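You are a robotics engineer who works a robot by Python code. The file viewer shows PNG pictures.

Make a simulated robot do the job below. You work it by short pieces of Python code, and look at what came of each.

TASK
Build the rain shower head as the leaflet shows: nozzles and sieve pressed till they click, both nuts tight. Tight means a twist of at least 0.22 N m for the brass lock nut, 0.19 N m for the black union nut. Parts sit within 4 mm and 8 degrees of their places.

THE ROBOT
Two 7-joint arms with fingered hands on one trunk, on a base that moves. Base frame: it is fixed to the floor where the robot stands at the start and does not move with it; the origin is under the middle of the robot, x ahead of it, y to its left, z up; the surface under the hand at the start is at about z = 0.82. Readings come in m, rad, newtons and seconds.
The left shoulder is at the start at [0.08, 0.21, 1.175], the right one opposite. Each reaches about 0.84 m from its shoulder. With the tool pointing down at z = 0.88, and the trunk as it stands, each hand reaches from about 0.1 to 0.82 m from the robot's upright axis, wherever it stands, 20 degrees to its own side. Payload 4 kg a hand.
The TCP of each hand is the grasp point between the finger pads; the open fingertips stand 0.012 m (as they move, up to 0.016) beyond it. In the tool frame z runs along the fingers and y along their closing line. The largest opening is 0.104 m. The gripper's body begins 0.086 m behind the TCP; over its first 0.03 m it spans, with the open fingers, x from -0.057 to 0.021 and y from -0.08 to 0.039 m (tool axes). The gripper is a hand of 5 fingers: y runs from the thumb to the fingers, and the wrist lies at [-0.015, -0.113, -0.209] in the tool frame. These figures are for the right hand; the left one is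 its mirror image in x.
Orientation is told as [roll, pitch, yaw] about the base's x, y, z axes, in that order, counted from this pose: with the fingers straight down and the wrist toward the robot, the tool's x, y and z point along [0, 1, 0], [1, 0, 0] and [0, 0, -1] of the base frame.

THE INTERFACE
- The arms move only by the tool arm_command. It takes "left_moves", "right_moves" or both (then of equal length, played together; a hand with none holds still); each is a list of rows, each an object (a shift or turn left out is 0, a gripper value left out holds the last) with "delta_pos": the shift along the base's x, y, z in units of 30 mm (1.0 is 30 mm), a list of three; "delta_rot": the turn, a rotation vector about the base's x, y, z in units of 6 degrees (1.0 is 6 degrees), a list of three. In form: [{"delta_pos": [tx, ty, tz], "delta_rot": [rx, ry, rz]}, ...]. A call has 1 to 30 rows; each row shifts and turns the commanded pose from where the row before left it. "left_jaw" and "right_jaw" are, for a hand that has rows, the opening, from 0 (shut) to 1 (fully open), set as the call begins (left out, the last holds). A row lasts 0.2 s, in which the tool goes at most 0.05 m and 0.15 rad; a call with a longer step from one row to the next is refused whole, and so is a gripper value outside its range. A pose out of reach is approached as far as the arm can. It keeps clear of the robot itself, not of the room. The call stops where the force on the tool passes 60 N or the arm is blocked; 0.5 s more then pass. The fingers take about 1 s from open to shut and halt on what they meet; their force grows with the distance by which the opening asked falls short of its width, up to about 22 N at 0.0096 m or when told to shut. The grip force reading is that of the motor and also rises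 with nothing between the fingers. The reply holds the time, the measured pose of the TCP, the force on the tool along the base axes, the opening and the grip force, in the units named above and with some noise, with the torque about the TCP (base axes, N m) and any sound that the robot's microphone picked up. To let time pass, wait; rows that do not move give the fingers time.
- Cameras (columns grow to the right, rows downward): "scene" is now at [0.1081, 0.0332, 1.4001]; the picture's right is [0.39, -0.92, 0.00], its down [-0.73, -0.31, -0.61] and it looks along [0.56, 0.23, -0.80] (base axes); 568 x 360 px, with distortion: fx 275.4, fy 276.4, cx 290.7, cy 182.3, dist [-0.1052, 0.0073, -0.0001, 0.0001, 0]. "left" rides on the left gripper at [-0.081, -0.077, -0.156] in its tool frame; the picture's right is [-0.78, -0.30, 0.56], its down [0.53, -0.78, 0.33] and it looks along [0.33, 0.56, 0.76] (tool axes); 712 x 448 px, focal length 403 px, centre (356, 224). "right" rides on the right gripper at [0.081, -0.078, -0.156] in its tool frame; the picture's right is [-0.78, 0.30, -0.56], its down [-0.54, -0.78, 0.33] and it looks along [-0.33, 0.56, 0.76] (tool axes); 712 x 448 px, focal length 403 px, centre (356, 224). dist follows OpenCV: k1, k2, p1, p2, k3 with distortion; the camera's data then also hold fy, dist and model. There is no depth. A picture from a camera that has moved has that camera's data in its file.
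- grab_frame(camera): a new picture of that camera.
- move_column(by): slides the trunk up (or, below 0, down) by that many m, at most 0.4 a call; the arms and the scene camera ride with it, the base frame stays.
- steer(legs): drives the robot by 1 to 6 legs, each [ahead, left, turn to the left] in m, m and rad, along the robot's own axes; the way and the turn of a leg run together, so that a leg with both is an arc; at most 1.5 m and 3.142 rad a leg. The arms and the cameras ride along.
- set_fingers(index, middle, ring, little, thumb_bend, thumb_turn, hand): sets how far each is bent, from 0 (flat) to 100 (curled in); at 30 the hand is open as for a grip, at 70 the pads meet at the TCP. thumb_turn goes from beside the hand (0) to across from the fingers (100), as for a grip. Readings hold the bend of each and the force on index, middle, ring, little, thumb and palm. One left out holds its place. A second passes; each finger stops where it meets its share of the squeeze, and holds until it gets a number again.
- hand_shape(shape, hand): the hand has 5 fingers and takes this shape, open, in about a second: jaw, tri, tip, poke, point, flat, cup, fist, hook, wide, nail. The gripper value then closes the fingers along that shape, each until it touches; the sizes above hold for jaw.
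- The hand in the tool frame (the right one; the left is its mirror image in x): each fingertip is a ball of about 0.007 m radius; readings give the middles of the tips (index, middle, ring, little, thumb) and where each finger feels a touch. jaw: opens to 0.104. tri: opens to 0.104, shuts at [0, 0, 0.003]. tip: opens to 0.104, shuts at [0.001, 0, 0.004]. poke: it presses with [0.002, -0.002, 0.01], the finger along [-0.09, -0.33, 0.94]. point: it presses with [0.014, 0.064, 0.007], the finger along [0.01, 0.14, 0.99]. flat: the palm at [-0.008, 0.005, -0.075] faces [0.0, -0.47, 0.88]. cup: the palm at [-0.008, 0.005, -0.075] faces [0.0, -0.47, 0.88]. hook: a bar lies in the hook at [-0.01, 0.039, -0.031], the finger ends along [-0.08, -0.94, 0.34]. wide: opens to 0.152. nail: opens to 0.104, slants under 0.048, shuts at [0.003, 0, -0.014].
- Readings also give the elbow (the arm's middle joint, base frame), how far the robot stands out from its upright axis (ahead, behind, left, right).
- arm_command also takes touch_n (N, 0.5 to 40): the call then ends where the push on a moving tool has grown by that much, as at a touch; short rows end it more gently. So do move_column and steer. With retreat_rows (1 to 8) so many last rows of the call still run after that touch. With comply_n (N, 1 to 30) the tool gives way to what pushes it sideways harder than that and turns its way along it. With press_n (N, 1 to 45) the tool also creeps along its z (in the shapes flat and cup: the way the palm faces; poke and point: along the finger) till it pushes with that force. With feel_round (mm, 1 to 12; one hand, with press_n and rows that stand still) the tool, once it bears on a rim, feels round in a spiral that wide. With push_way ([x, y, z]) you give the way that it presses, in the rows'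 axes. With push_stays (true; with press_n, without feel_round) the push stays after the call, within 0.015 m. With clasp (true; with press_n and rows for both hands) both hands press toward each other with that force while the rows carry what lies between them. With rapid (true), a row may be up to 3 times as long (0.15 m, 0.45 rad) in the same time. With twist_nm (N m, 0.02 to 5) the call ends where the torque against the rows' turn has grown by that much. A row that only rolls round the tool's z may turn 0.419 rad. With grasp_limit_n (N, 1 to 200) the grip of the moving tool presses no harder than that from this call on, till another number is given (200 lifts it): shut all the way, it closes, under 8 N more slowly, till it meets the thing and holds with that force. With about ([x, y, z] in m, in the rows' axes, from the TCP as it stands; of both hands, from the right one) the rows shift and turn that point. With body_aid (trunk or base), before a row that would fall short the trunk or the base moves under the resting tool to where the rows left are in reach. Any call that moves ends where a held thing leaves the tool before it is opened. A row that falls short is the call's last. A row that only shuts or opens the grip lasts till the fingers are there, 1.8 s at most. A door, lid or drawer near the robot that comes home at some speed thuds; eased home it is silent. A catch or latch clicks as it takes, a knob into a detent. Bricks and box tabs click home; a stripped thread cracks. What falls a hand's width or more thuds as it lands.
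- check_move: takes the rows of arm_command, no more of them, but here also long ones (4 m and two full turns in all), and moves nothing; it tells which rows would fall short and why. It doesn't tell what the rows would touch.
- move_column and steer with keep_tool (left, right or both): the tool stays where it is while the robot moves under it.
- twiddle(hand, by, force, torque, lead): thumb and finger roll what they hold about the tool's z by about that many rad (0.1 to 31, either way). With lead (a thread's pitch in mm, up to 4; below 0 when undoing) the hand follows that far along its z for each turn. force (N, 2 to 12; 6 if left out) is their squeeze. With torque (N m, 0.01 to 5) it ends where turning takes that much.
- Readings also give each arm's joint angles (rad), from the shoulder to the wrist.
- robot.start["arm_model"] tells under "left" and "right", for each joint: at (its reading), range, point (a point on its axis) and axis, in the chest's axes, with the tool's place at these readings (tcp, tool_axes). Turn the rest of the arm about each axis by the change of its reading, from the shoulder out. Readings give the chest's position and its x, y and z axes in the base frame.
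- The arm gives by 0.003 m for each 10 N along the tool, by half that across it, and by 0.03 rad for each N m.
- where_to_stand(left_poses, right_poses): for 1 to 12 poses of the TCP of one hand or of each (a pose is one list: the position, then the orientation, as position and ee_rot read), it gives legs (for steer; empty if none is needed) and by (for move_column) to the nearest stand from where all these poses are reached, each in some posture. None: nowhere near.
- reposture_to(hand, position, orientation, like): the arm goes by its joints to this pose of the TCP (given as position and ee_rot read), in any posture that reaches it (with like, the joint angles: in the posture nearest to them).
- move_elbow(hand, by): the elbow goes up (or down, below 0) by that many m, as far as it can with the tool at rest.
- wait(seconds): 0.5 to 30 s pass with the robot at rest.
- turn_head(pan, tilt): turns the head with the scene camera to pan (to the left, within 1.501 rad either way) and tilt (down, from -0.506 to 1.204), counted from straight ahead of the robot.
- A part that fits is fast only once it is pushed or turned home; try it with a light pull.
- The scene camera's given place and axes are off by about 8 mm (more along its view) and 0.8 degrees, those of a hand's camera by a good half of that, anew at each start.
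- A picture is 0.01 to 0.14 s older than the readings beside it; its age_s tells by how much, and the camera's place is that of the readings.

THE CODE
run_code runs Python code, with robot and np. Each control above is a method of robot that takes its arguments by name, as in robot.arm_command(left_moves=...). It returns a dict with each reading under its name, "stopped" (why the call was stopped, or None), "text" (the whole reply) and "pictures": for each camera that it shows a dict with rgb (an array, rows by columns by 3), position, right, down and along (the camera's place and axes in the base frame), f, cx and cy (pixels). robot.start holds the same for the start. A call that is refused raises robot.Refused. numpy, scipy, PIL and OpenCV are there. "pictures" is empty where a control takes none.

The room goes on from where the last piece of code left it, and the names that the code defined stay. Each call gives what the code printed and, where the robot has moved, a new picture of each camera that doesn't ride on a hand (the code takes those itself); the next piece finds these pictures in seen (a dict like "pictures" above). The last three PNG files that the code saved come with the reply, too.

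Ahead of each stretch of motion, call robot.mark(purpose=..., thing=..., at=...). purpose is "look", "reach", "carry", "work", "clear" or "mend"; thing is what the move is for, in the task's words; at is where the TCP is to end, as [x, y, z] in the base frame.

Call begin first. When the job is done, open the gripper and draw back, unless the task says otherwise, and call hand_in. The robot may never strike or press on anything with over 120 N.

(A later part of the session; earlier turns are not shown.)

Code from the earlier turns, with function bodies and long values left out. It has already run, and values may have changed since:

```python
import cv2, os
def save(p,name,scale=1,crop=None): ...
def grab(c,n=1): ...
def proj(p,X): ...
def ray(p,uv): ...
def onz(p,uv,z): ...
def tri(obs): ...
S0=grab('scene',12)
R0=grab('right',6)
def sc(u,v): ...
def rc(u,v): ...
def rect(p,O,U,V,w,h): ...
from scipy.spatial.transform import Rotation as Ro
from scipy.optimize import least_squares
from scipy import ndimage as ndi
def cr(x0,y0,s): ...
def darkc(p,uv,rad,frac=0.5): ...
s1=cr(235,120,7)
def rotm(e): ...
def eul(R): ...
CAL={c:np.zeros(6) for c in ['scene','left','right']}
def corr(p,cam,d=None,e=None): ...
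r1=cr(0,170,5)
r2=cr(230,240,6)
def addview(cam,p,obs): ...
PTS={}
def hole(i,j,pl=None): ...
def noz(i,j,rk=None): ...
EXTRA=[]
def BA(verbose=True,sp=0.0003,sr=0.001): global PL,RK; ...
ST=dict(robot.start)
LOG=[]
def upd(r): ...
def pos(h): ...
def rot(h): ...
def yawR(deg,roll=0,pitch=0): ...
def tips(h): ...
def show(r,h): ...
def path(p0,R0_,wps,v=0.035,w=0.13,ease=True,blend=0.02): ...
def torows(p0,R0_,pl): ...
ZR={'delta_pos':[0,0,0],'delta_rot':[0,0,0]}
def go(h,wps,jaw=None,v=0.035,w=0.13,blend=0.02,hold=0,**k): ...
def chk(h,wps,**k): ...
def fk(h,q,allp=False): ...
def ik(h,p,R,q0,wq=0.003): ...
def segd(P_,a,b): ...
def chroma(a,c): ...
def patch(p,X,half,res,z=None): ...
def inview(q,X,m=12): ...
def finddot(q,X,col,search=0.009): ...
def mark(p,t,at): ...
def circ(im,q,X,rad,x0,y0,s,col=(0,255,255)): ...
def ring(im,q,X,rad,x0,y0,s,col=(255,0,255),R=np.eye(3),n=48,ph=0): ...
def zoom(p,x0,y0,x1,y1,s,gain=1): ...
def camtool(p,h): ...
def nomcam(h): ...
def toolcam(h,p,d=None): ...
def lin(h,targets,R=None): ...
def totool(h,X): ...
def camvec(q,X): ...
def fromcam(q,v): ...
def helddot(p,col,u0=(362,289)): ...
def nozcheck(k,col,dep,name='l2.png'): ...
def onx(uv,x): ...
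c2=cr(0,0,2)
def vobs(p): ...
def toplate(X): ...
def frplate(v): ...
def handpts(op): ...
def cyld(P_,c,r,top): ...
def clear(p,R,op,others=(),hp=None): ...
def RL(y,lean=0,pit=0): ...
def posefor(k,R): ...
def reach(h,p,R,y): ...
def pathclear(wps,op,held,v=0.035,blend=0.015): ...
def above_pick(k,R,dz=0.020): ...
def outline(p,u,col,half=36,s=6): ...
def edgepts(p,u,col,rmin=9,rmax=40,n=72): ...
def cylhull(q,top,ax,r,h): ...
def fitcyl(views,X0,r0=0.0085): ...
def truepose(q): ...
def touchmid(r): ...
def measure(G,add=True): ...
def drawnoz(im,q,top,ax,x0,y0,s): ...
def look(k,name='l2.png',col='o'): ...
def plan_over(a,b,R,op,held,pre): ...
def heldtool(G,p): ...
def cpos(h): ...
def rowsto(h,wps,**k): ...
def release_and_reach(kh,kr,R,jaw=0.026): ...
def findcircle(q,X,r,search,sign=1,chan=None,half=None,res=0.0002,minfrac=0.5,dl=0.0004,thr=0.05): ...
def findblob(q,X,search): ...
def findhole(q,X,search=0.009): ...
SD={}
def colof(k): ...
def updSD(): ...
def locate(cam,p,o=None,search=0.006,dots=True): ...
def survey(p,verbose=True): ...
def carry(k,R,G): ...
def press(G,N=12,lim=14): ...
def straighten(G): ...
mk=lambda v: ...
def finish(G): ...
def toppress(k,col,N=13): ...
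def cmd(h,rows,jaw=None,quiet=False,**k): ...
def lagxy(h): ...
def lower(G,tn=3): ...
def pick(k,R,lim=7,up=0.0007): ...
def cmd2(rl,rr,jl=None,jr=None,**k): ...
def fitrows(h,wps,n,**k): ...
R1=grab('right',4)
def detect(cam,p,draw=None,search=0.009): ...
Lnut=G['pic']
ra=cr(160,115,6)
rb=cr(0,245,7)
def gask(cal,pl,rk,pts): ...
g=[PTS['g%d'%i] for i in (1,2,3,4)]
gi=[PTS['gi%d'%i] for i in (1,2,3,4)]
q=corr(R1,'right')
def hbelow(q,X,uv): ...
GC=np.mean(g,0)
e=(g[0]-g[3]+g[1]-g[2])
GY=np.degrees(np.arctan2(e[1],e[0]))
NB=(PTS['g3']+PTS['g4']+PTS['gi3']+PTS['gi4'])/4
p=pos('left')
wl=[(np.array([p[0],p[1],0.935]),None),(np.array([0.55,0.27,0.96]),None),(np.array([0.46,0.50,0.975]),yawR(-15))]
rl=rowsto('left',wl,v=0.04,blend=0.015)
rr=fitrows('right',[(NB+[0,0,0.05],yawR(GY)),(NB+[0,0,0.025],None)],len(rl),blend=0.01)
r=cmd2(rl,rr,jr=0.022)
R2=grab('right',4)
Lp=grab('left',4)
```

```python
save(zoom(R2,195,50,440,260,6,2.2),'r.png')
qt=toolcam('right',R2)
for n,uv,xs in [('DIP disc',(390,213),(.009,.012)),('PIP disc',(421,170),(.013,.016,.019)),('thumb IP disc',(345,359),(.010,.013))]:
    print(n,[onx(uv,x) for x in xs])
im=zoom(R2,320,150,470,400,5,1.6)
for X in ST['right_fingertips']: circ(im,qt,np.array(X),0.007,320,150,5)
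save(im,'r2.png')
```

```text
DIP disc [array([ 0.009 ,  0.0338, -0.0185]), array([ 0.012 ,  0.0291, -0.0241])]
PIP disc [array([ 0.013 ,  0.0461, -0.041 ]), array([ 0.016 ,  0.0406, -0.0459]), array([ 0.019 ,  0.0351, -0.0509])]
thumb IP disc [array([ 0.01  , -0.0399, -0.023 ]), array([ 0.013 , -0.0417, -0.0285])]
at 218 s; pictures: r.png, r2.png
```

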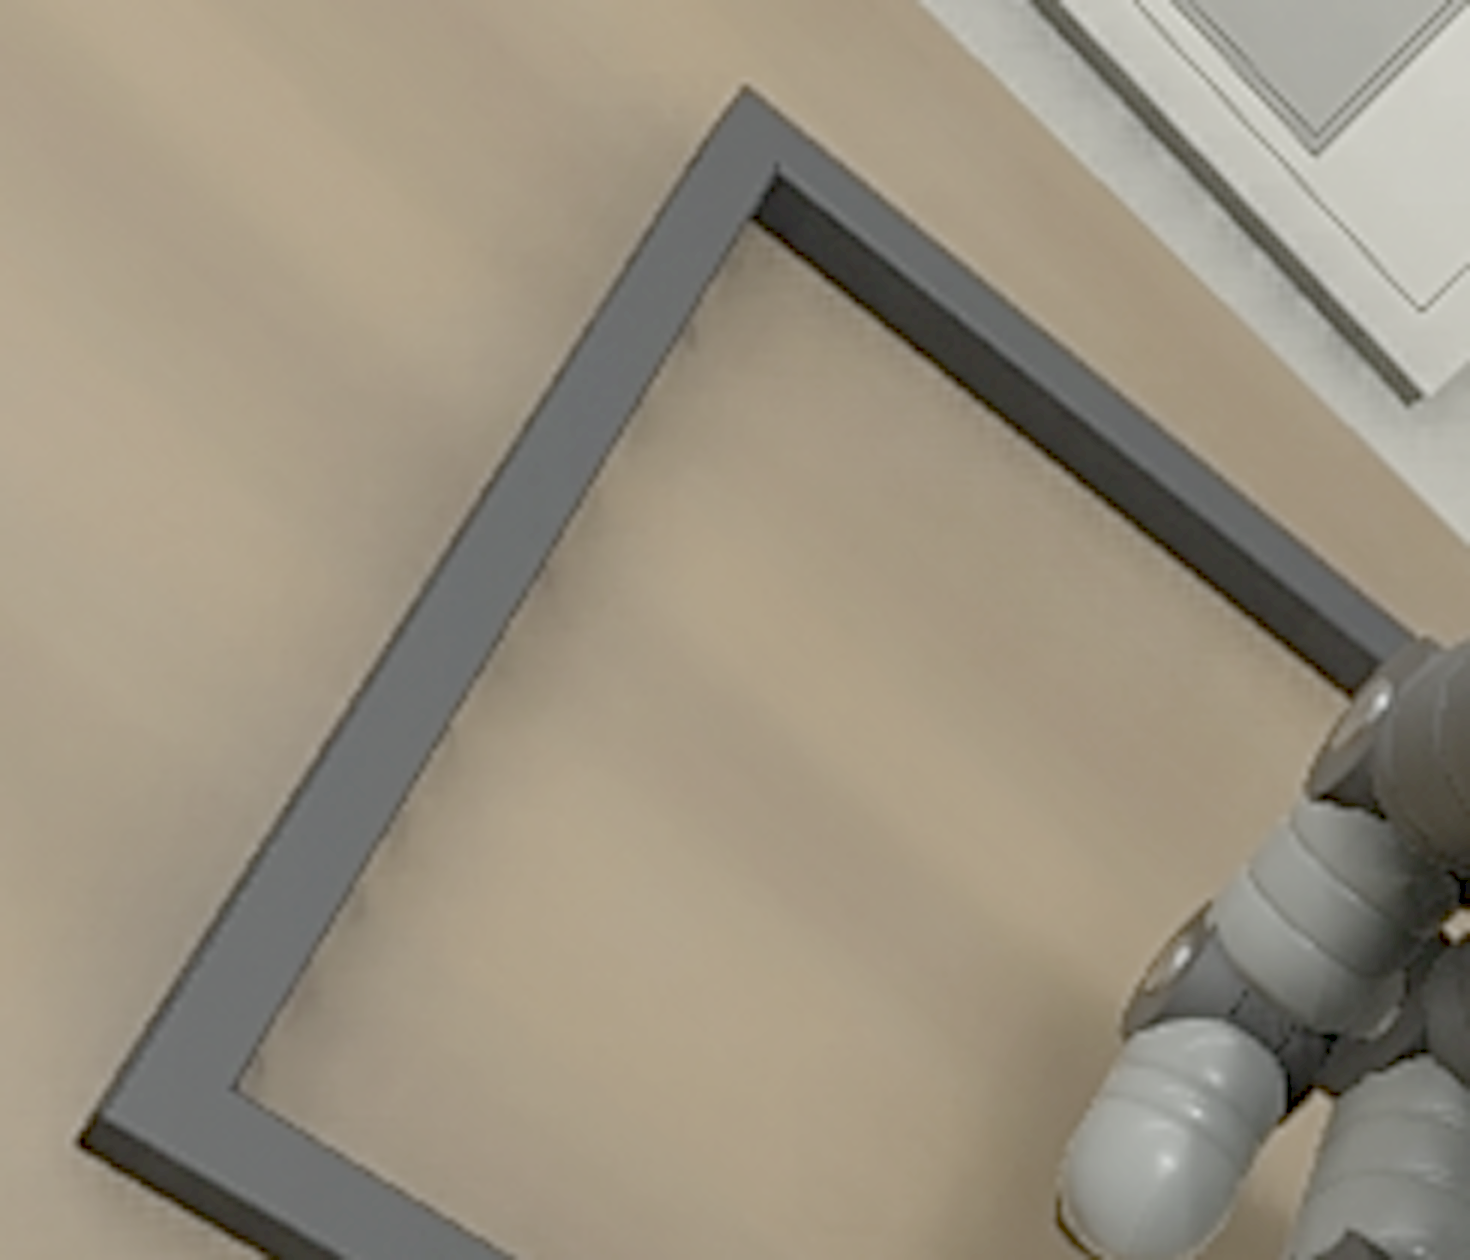

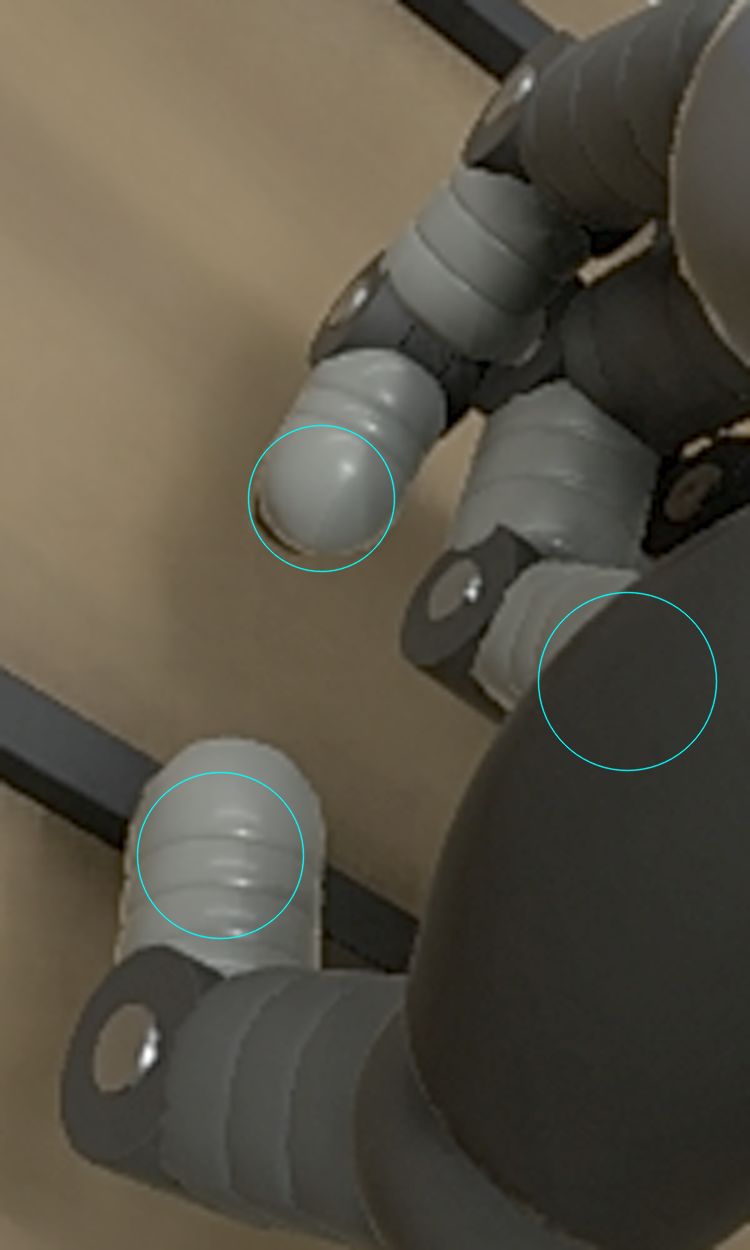

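```python
rc2=cr(195,50,6)
addview('right',R2,{'g1':rc2(746,86),'gi1':rc2(778,169),'g4':rc2(98,1113),'gi4':rc2(235,1087),'lf':rc2(1421,309),'joint':c2(338,752)})
EXTRA.append(lambda cal,pl,rk,pts:(pts['g1'][2]-0.841)/0.0007)
BA(False); print(CAL['right'],PTS['joint'])
g=[PTS['g%d'%i] for i in (1,2,3,4)]; GC=np.mean(g,0); e=(g[0]-g[3]+g[1]-g[2]); GY=np.degrees(np.arctan2(e[1],e[0])); print(GC,GY,[np.linalg.norm(g[i]-g[i-1]) for i in range(4)])
NB=(PTS['g3']+PTS['g4']+PTS['gi3']+PTS['gi4'])/4
def loc2(cam,p,obs):
    q,n,e=locate(cam,p,obs,dots=False); q['hand']=cam; return q,e
q,e=loc2('right',R2,vobs(R2)); tp,tR=truepose(q); print(e,tp-pos('right'),np.degrees(eul(tR)))
NC=np.array([0.003,0.0,-0.014]); d=NB-(tp+tR@NC); print(d)
p0=pos('right'); t=p0+np.array([d[0],d[1],0])-0.7*lagxy('right'); zc=0.834+0.0065-0.0127; t[2]=zc
r=cmd('right',lin('right',[(t+[0,0,0.02],0.006),(t+[0,0,0.004],0.006),(t-[0,0,0.005],0.0013)]),touch_n=2); print(r['right_fingertips'])
R3=grab('right',3); save(zoom(R3,200,100,470,400,4,1.8),'r.png')
```

```text
[-0.0035  0.0039 -0.0042  0.0007 -0.0015  0.0013] [ 0.5102 -0.0621  0.881 ]
[ 0.6555 -0.0935  0.8409] 12.49110752771981 [np.float64(0.14197585303659357), np.float64(0.14150926771354982), np.float64(0.14090357948038493), np.float64(0.14184102101526452)]
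[-0.0003 -0.0002 -0.      0.      0.0002 -0.0006] [ 0.0016 -0.0008 -0.0004] [ 0.1169 -0.1177 12.5645]
[-0.     -0.0033 -0.0378]
clock=221.3 | position=[0.5897, -0.1101, 0.8259] | ee_rot=[0.001, -0.001, 0.221] | wrist_force=[-0.3, -0.9, 0.6] | torque=[-0.01, -0.01, 0.01] | grip_width=0.0215 | gripper_force=0.1 | finger forces=[0.3, 0.0, 0.0, 0.0, 0.1, 0.0]
   STOP: stopped in row 13 (right hand): the force on the tool changed by as much as was asked; the commanded pose now lies on the row's line, as far along as the tool got
   extra: {'right_touch': [[0.0054, 0.0139, -0.0058], None, None, None, None], "right joints allow a turn about the tool's z of": [1.92, -1.571], 'stopped in row 13 (right hand)': "the force on the tool changed by as much as was asked; the commanded pose now lies on the row's line, as far along as the tool got"}
[[0.0028, 0.0182, -0.0146], [-0.009, -0.0037, -0.0469], [-0.0254, -0.0072, -0.0552], [-0.0364, -0.0081, -0.0627], [0.0028, -0.0194, -0.0149]]
at 221 s; pictures: scene, r.png
```

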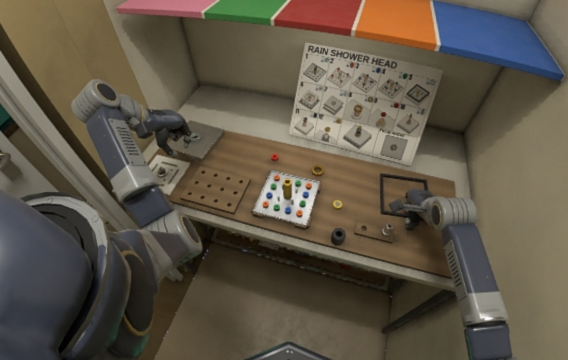

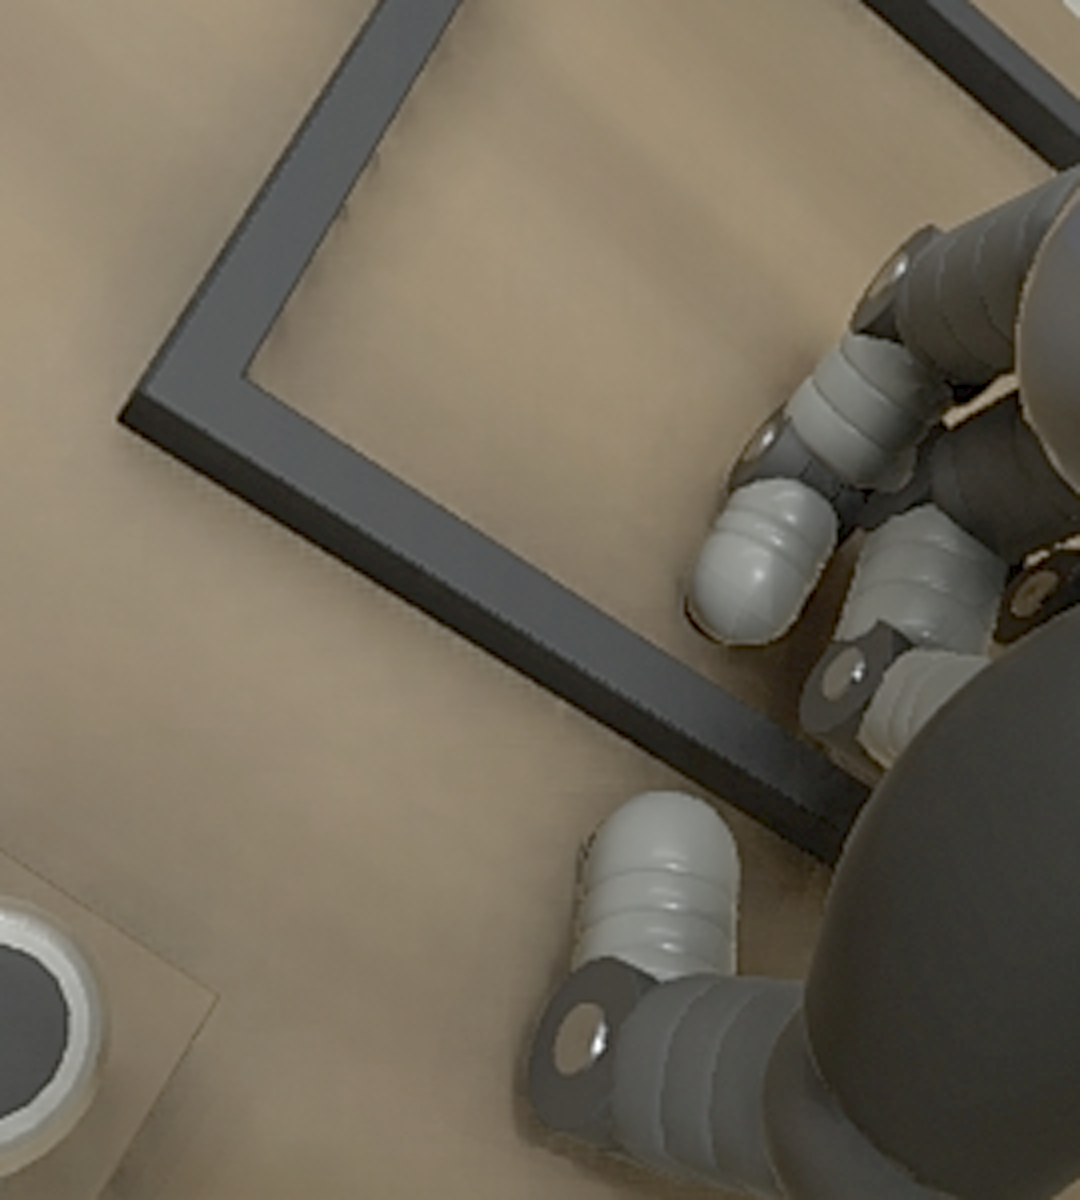

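```python
r=cmd('right',[ZR]*6,jaw=0,grasp_limit_n=10,press_n=3); print(r['right_fingertips'])
R4=grab('right',3); save(zoom(R4,200,0,470,400,3,1.8),'r.png')
mark('carry','gasket',frplate([-0.067,0,-0.006]))
p=pos('right')
r=cmd('right',lin('right',[(p+[0,0,0.005],0.0025),(p+[0,0,0.021],0.008)])); print(r['right_fingertips'])
R5=grab('right',3); save(zoom(R5,200,0,470,400,3,1.8),'r2.png')
S6=grab('scene',6); save(zoom(S6,350,150,470,250,8,1.3),'s.png')
```

```text
clock=224.1 | position=[0.5889, -0.1115, 0.8245] | ee_rot=[0.001, -0.003, 0.219] | wrist_force=[0.0, -1.3, 2.9] | torque=[0.04, -0.05, -0.05] | grip_width=0.0044 | gripper_force=9.9 | finger forces=[11.1, 0.1, 0.0, 0.0, 8.1, 0.0]
   extra: {'left_mean force': [0.04, 0.03, -0.13], 'right_mean force': [-0.06, -1.52, 3.23], 'right_touch': [[0.0043, 0.0039, -0.0091], None, None, None, [0.0019, -0.0059, -0.014]], "right joints allow a turn about the tool's z of": [1.92, -1.571]}
[[0.0046, 0.0073, -0.0135], [-0.0094, -0.0018, -0.0589], [-0.0251, -0.0044, -0.0649], [-0.037, -0.0056, -0.0701], [0.0032, -0.0121, -0.0152]]
clock=225.3 | position=[0.5898, -0.1127, 0.8457] | ee_rot=[0.001, -0.001, 0.22] | wrist_force=[0.8, 0.3, -0.8] | torque=[-0.03, 0.01, 0.02] | grip_width=0.0037 | gripper_force=9.6 | finger forces=[7.4, 0.0, 0.0, 0.0, 7.3, 0.0]
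   extra: {'right_touch': [[0.0033, 0.0031, -0.0119], None, None, None, [0.0013, -0.0055, -0.0108]], "right joints allow a turn about the tool's z of": [1.92, -1.571]}
[[0.0049, 0.0069, -0.0128], [-0.0094, -0.0018, -0.0589], [-0.0251, -0.0044, -0.0649], [-0.037, -0.0056, -0.0701], [0.0026, -0.0103, -0.0166]]
at 225 s; pictures: scene, r.png, r2.png, s.png
```

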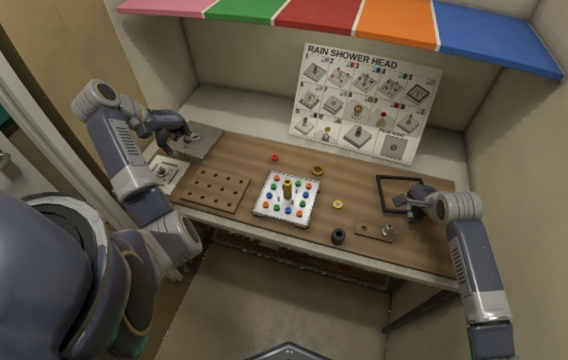

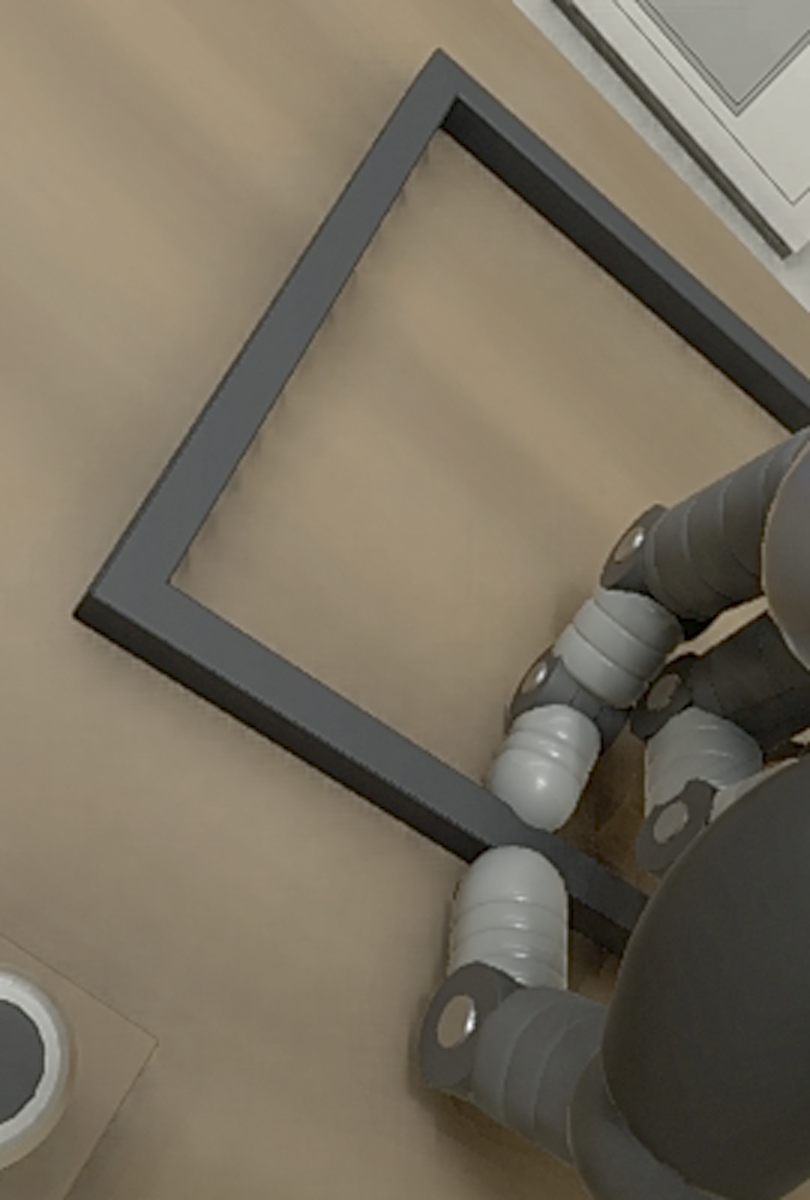

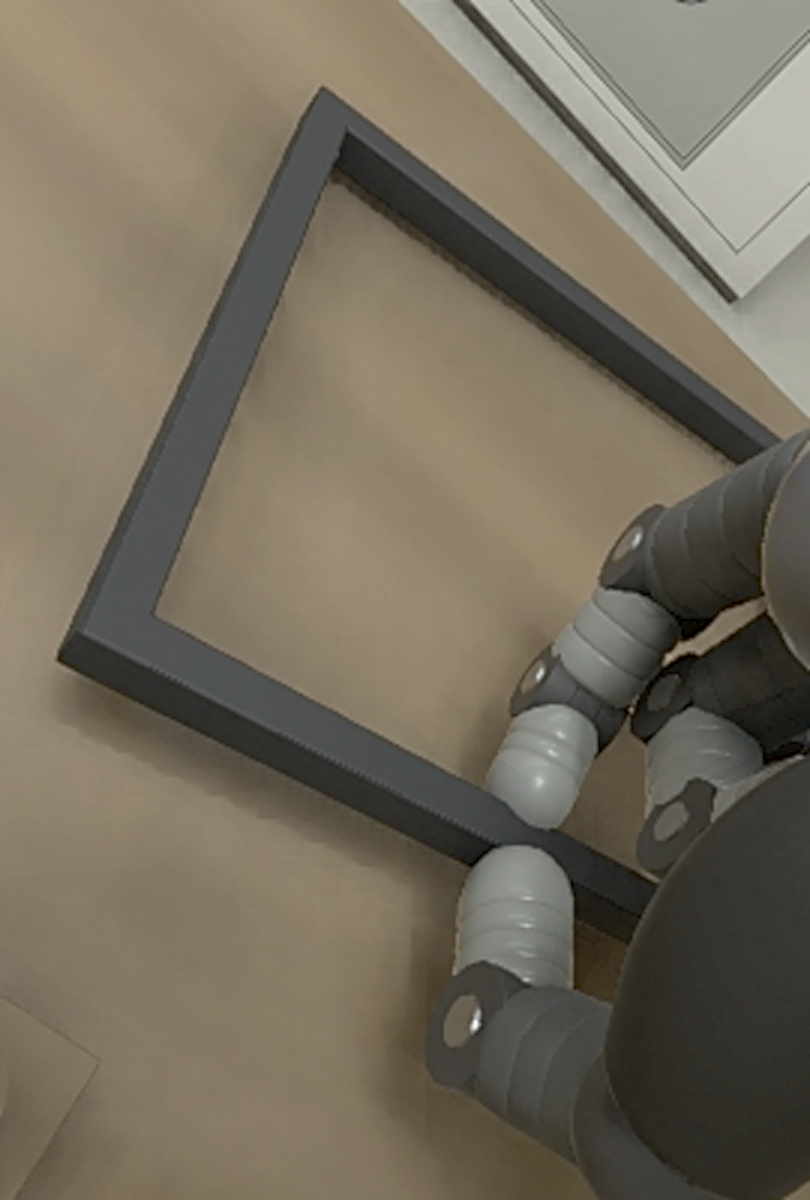

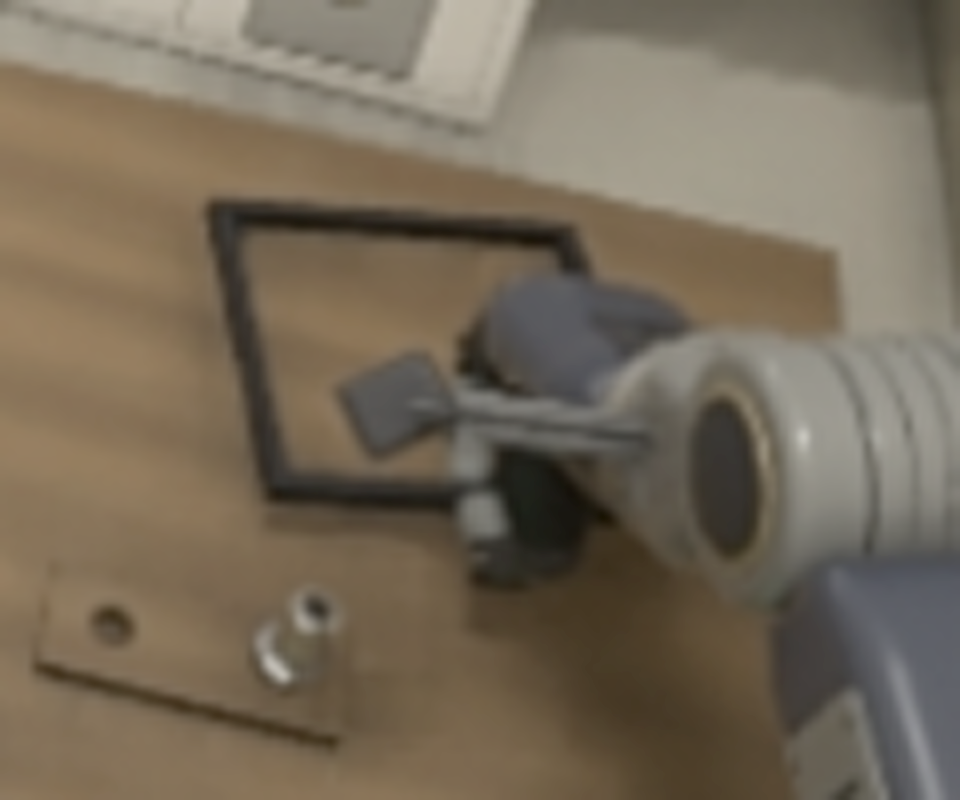

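```python
def frame_edges(ho,hi,h):
    """square frame, top at z=0: list of (a,b,n1,n2)"""
    E=[]
    for k in range(4):
        Rz=Ro.from_euler('z',90*k,degrees=True).as_matrix()
        for r_,sg in [(ho,1),(hi,-1)]:
            if r_ is None: continue
            for z,nz in [(0,1),(-h,-1)]:
                L=r_-(0.003 if sg>0 else 0.008)
                E.append((Rz@[r_,-L,z],Rz@[r_,L,z],Rz@[sg,0,0],np.array([0,0,nz])))
    return E
HANDR=np.array([[362,250],[378,205],[415,155],[470,132],[520,128],[712,240],[712,448],[440,448],[400,400],[330,385],[328,340],[345,290],[365,280]],np.float32)
HANDL=HANDR*[-1,1]+[712,0]
def fitedges(views,E,P0,R0_,sign=1,rngs=(12,6,3,2),prior=(0.02,0.2),n=22,draw=None,chan=None,fixz=False,minq=2.0,allE=False):
    P_,R=np.array(P0,float),R0_.copy()
    for rg in rngs:
        M=[]
        for q,mask in views:
            g=(np.log(q['rgb'].astype(np.float32).mean(2)+15)*60 if chan is None else chan(q['rgb']).astype(np.float32)); g=ndi.gaussian_filter(g,0.6)
            for a,b,n1,n2 in E:
                for t in np.linspace(0,1,n):
                    x=a+(b-a)*t; X=P_+R@x; v=q['position']-X; f1,f2=v@(R@n1),v@(R@n2)
                    if f1*f2>0 and not(allE and f1>0): continue
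                    u=proj(q,X); H_,W_=g.shape
                    if not(3<u[0]<W_-3 and 3<u[1]<H_-3) or v@q['along']>0: continue
                    if mask is not None and any(cv2.pointPolygonTest(np.array(m_,np.float32),(float(u[0]),float(u[1])),False)>0 for m_ in mask): continue
                    tt=proj(q,X+R@(b-a)*0.01)-u; nn=np.array([tt[1],-tt[0]]); nn/=np.linalg.norm(nn)
                    if nn@(proj(q,X+R@(n1+n2)*0.001)-u)<0: nn=-nn
                    rr=rg if 'dist' not in q else max(1.5,rg/3)
                    s=np.arange(-rr,rr+.01,0.25); pr=ndi.map_coordinates(g,[u[1]+s*nn[1],u[0]+s*nn[0]],order=1,mode='nearest'); d=np.gradient(pr)*4
                    d=d*sign if sign else np.abs(d); i=int(d.argmax())
                    if d[i]<minq or i in(0,len(s)-1): continue
                    off=s[i]+0.25*0.5*(d[i-1]-d[i+1])/(d[i-1]-2*d[i]+d[i+1]-1e-9)
                    M.append((q,x,u+off*nn,nn))
        def f(e):
            Rn=Ro.from_rotvec(e[3:]).as_matrix()@R; Pn=P_+e[:3]
            res=[]
            for q,_ in views:
                m=[x for x in M if x[0] is q]
                if m: res.append(((proj(q,Pn+np.array([x[1] for x in m])@Rn.T)-np.array([x[2] for x in m]))*np.array([x[3] for x in m])).sum(1)/max(0.3,rg/8))
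            rv=Ro.from_matrix(Rn@R0_.T).as_rotvec(); pw=np.array([prior[0]]*3+[prior[1]]*3)
            if fixz: pw[[2,3,4]]=fixz
            return np.concatenate(res+[np.concatenate([Pn-P0,rv])/pw])
        s=least_squares(f,np.zeros(6),x_scale=[1e-3]*3+[1e-2]*3,loss='cauchy'); P_=P_+s.x[:3]; R=Ro.from_rotvec(s.x[3:]).as_matrix()@R
    inl=(np.abs(s.fun[:-6])<2).mean()
    if draw:
        q=views[0][0]; im=zoom(q,0,0,q['rgb'].shape[1],q['rgb'].shape[0],2,1.5)
        for a,b,n1,n2 in E:
            U=proj(q,P_+np.linspace(a,b,8)@R.T)*2+.5; cv2.polylines(im,[np.round(U*16).astype(np.int32)],False,(0,255,255) if n2[2]>0 else (255,255,0),1,cv2.LINE_AA,4)
        for x in M:
            if x[0] is q: cv2.circle(im,(int(x[2][0]*2+1),int(x[2][1]*2+1)),2,(255,0,255),-1)
        save(im,draw)
    return P_,R,len(M),inl
def pnp(q,obj,uv,P0,R0_):
    def f(e): return np.concatenate([(proj(q,P0+e[:3]+np.array(obj)@(Ro.from_rotvec(e[3:]).as_matrix()@R0_).T)-np.array(uv)).ravel(),e/np.array([.01]*3+[.1]*3)*0.5])
    s=least_squares(f,np.zeros(6),x_scale=[1e-3]*3+[1e-2]*3); return P0+s.x[:3],Ro.from_rotvec(s.x[3:]).as_matrix()@R0_
Rz=lambda deg:Ro.from_euler('z',deg,degrees=True).as_matrix()
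ang=lambda R:np.round(Ro.from_matrix(R).as_euler('xyz',degrees=True),2)
GE=frame_edges(0.071,0.063,0.007)
q4=corr(R4,'right'); P_,Rg,n,inl=fitedges([(q4,[HANDR])],GE,GC,Rz(GY)); print('on board',P_,ang(Rg),n,inl)
q5=corr(R5,'right'); c3=cr(200,0,3)
P0,R0g=pnp(q5,[[.071,.071,0],[.063,.063,0],[-.071,.071,0],[-.063,.063,0],[-.071,.071,-.007],[-.063,0.005,0]],[c3(323,87),c3(346,128),c3(79,629),c3(156,617),c3(57,659),c3(500,803)],GC+[0,0,.015],Rz(GY+5)); print(P0,ang(R0g))
Pg,Rg,n,inl=fitedges([(q5,[HANDR])],GE,P0,R0g,draw='r.png'); print('held',Pg,ang(Rg),n,inl)
for c in [(1,1),(1,-1),(-1,-1),(-1,1)]: print(c,Pg+Rg@[.071*c[0],.071*c[1],-.007])
q5['hand']='right'; tp,tR=truepose(q5); Gt=((Pg-tp)@tR,tR.T@Rg); print('in tool',Gt[0],'pinch point in gasket',(tp+tR@NC-Pg)@Rg)
```

```text
on board [ 0.652  -0.0934  0.8414] [-0.05  0.26 12.39] 97 0.8144329896907216
[ 0.6515 -0.0858  0.8498] [ 2.14  7.73 18.58]
held [ 0.6491 -0.086   0.854 ] [ 0.86  8.42 18.36] 97 0.8144329896907216
(1, 1) [0.6925 0.0034 0.8378]
(1, -1) [ 0.7369 -0.1315  0.8356]
(-1, -1) [ 0.6036 -0.1758  0.8564]
(-1, 1) [ 0.5592 -0.0409  0.8585]
in tool [ 0.0109  0.0631 -0.0091] pinch point in gasket [-0.0636 -0.0015 -0.0046]
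at 225 s; pictures: r.png
```

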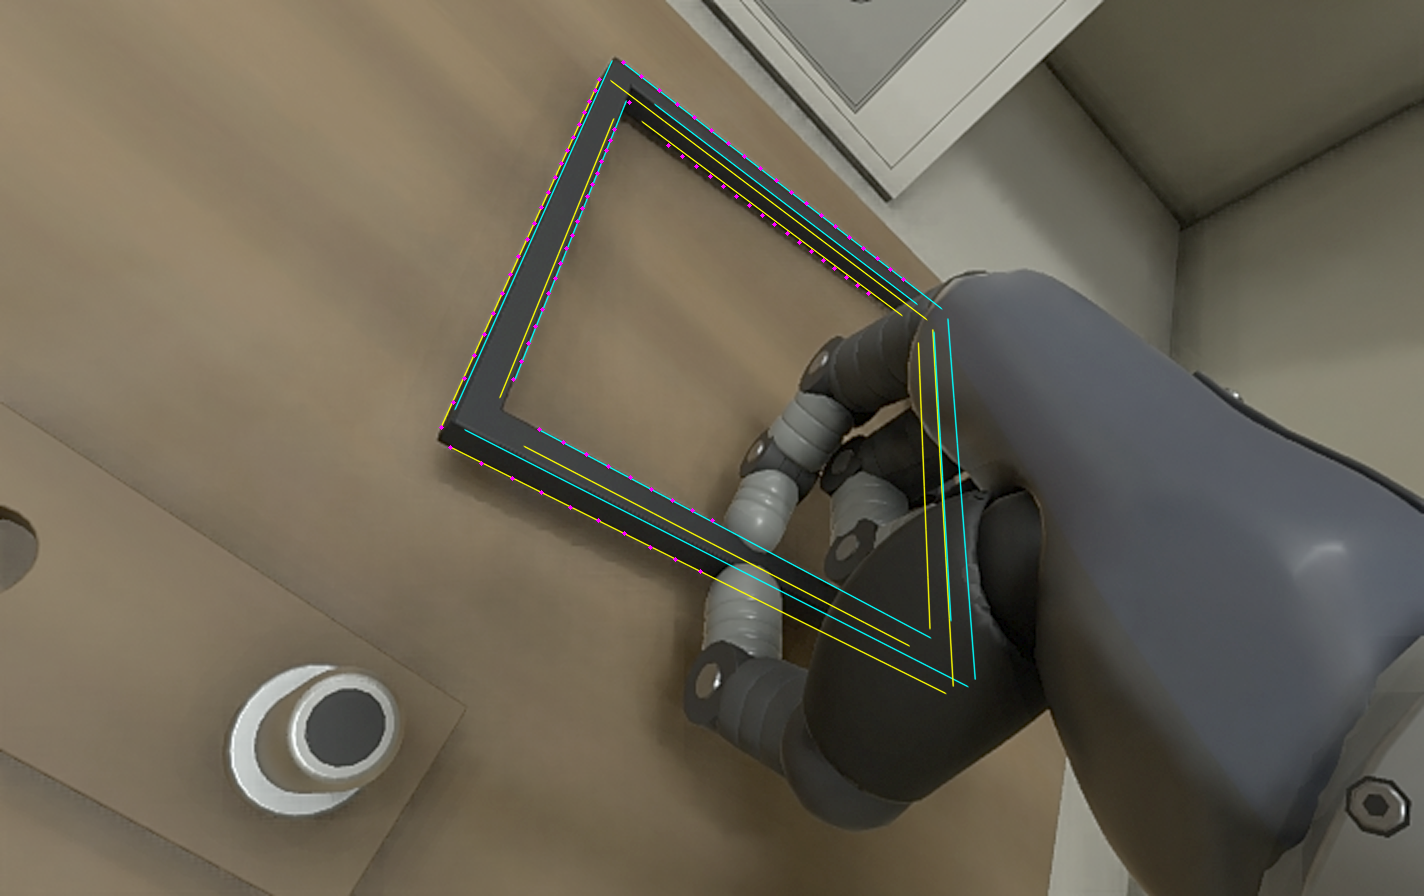

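```python
a=robot.grab_frame(camera='scene')['pictures']['scene']; b=robot.grab_frame(camera='right')['pictures']['right']; c=robot.grab_frame(camera='left')['pictures']['left']
save(a,'s.png',2); save(b,'r.png',2); save(c,'l.png',2)
```

```text
at 225 s; pictures: s.png, r.png, l.png
```

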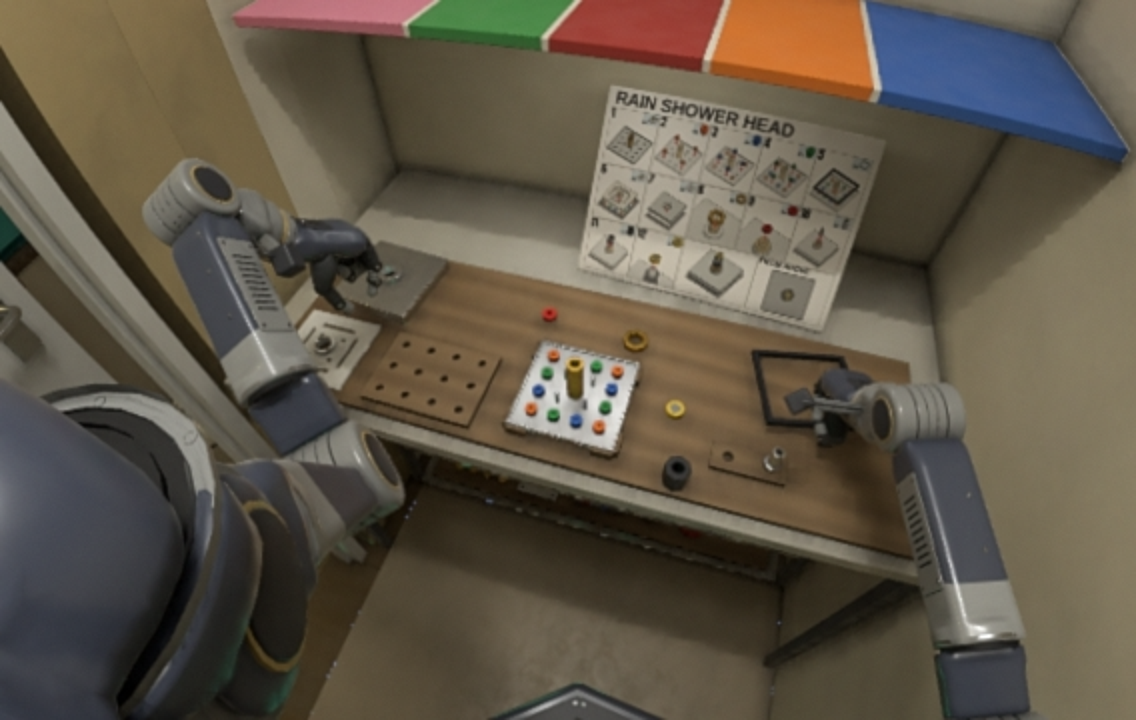

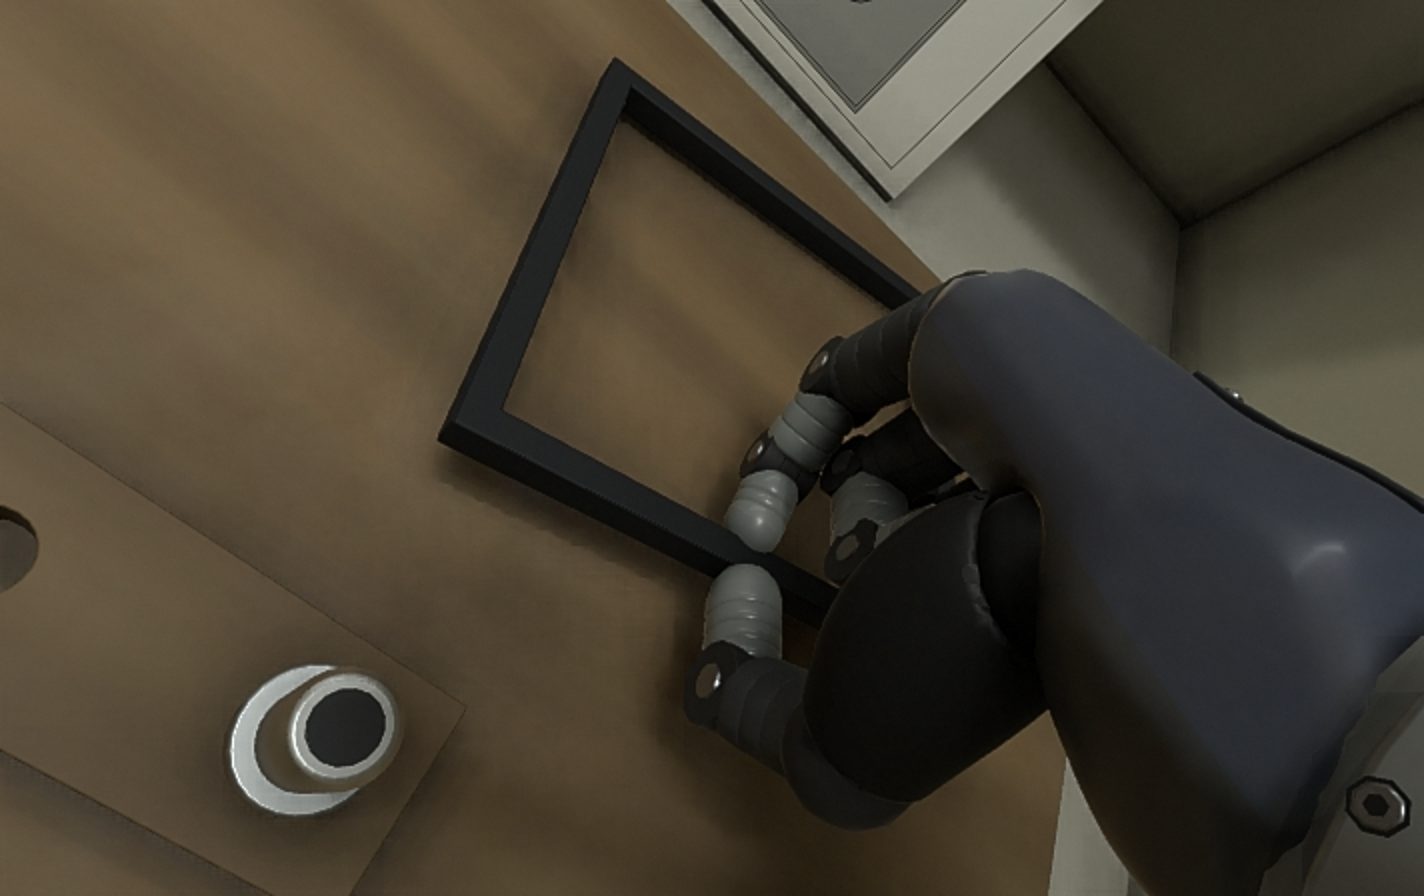

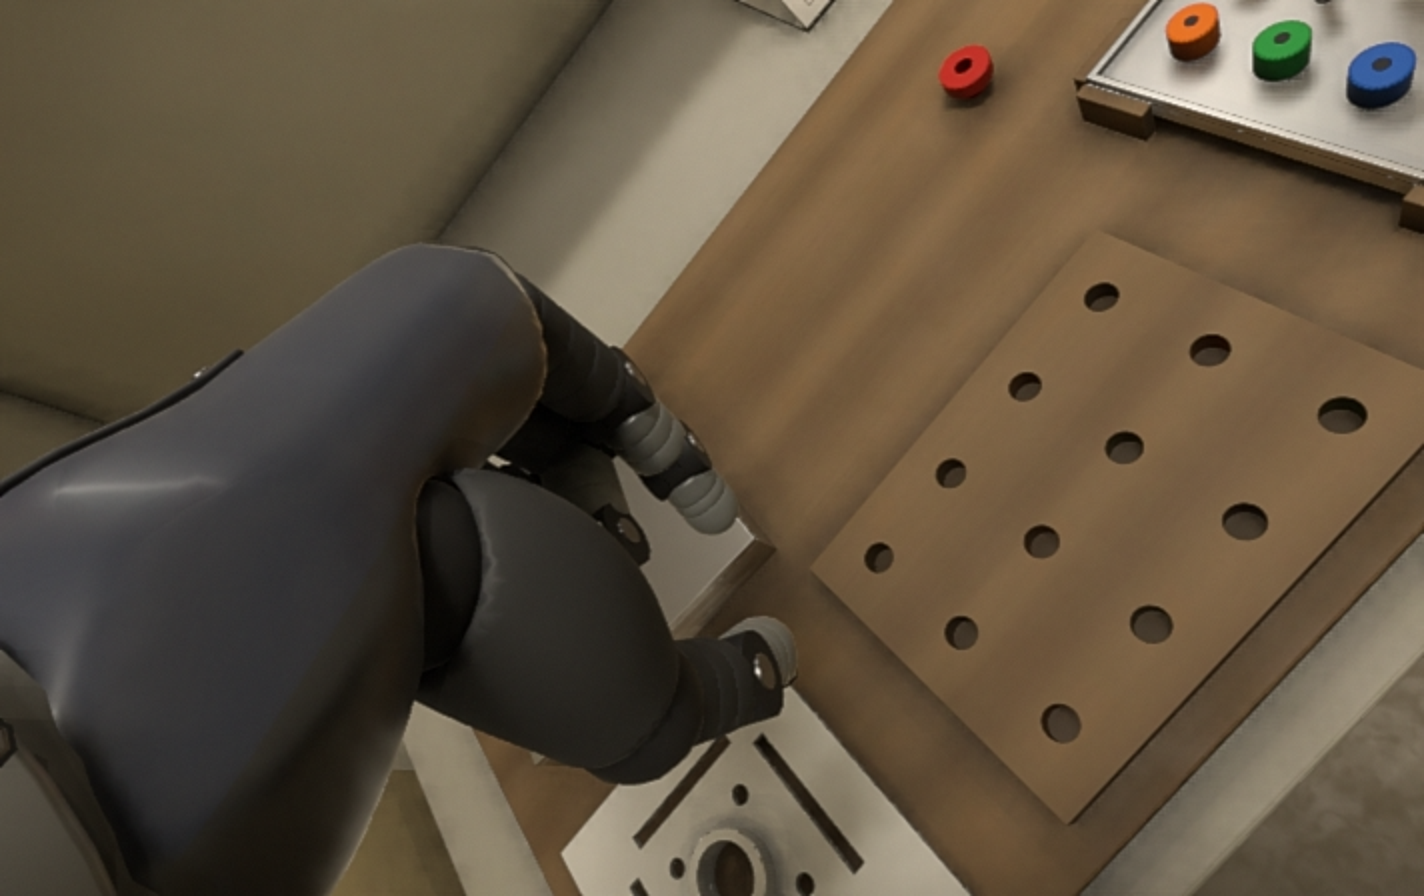

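```python
mark('carry','gasket',[0.449,0.211,0.85])
r=cmd('right',[mk([0,0,z]) for z in [0.005,0.008,0.009,0.008,0.005]],grasp_limit_n=12)
p=grab('right',2); q=corr(p,'right'); q['hand']='right'
tp,tR=truepose(q)
print(Gt)
P0=tp+tR@Gt[0]; R0_=tR@Gt[1]
Pg,Rg,n,inl=fitedges([(q,[HANDR])],GE,P0,R0_,1,rngs=(25,12,6,3,2),draw='r.png')
print(Pg,ang(Rg),n,inl); print(ST['right_fingertips'],ST['right_finger forces'])
```

```text
clock=226.7 | position=[0.5892, -0.1112, 0.8816] | ee_rot=[0.001, -0.001, 0.22] | wrist_force=[0.9, 0.4, 0.1] | torque=[-0.02, 0.02, 0.02] | grip_width=0.0026 | gripper_force=11.9 | finger forces=[10.9, 0.0, 0.1, 0.0, 10.9, 0.0]
   extra: {'right_touch': [[0.0021, 0.0022, -0.0115], None, None, None, [0.0003, -0.0055, -0.0097]], "right joints allow a turn about the tool's z of": [2.094, -1.745]}
(array([ 0.0109,  0.0631, -0.0091]), array([[ 0.1006,  0.9949,  0.0011],
       [ 0.9837, -0.0997,  0.1499],
       [ 0.1492, -0.014 , -0.9887]]))
[ 0.6505 -0.0885  0.8879] [ 0.64  8.43 17.48] 98 0.8367346938775511
[[0.004, 0.0067, -0.0132], [-0.0094, -0.0018, -0.0589], [-0.025, -0.0041, -0.0667], [-0.037, -0.0056, -0.0701], [0.002, -0.0104, -0.0147]] [10.9, 0.0, 0.1, 0.0, 10.9, 0.0]
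at 227 s; pictures: scene, r.png
```

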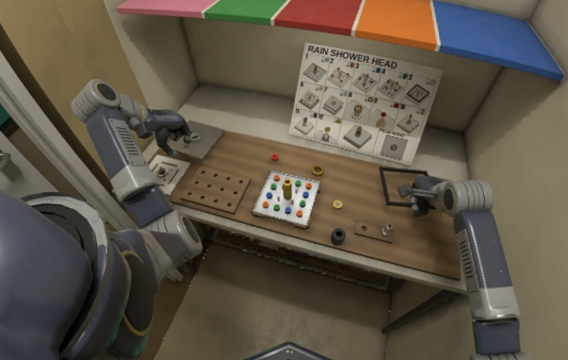

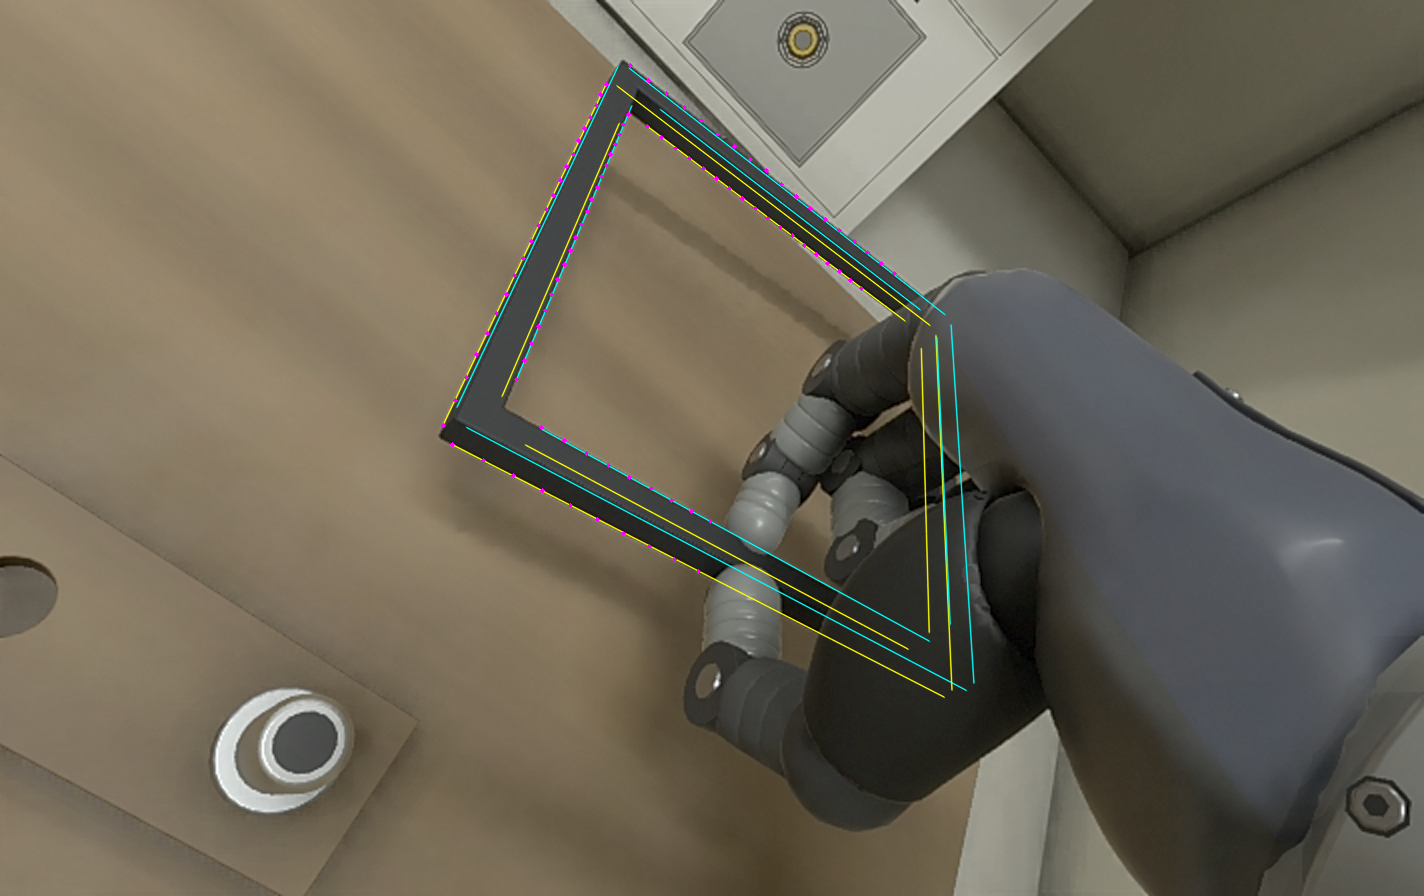

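```python
Rg1=grab('right',4); q=corr(Rg1,'right'); q['hand']='right'; tp,tR=truepose(q)
x0,y0,s=330,215,8
im=zoom(q,x0,y0,x0+120,y0+110,s,2.0)
def dot(X,col,r=4):
    u=(proj(q,X)-[x0,y0]+.5)*s; cv2.circle(im,(int(u[0]),int(u[1])),int(r),col,1 if r>6 else -1,cv2.LINE_AA)
for i in (0,4):
    X=tp+tR@np.array(ST['right_fingertips'][i]); d=(X-q['position'])@q['along']; dot(X,(255,0,0)); dot(X,(255,0,0),0.007*403/d*s)
    dot(tp+tR@np.array(ST['right_touch'][i]),(0,255,0))
save(im,'r.png')
Gt=(tR.T@(Pg-tp),tR.T@Rg); print(Gt, Gt[0]+Gt[1]@[-0.067,0,0])
```

```text
(array([ 0.0097,  0.0634, -0.0083]), array([[ 0.0856,  0.9963,  0.0029],
       [ 0.9851, -0.085 ,  0.1493],
       [ 0.149 , -0.01  , -0.9888]])) [ 0.0039 -0.0026 -0.0183]
at 227 s; pictures: r.png
```

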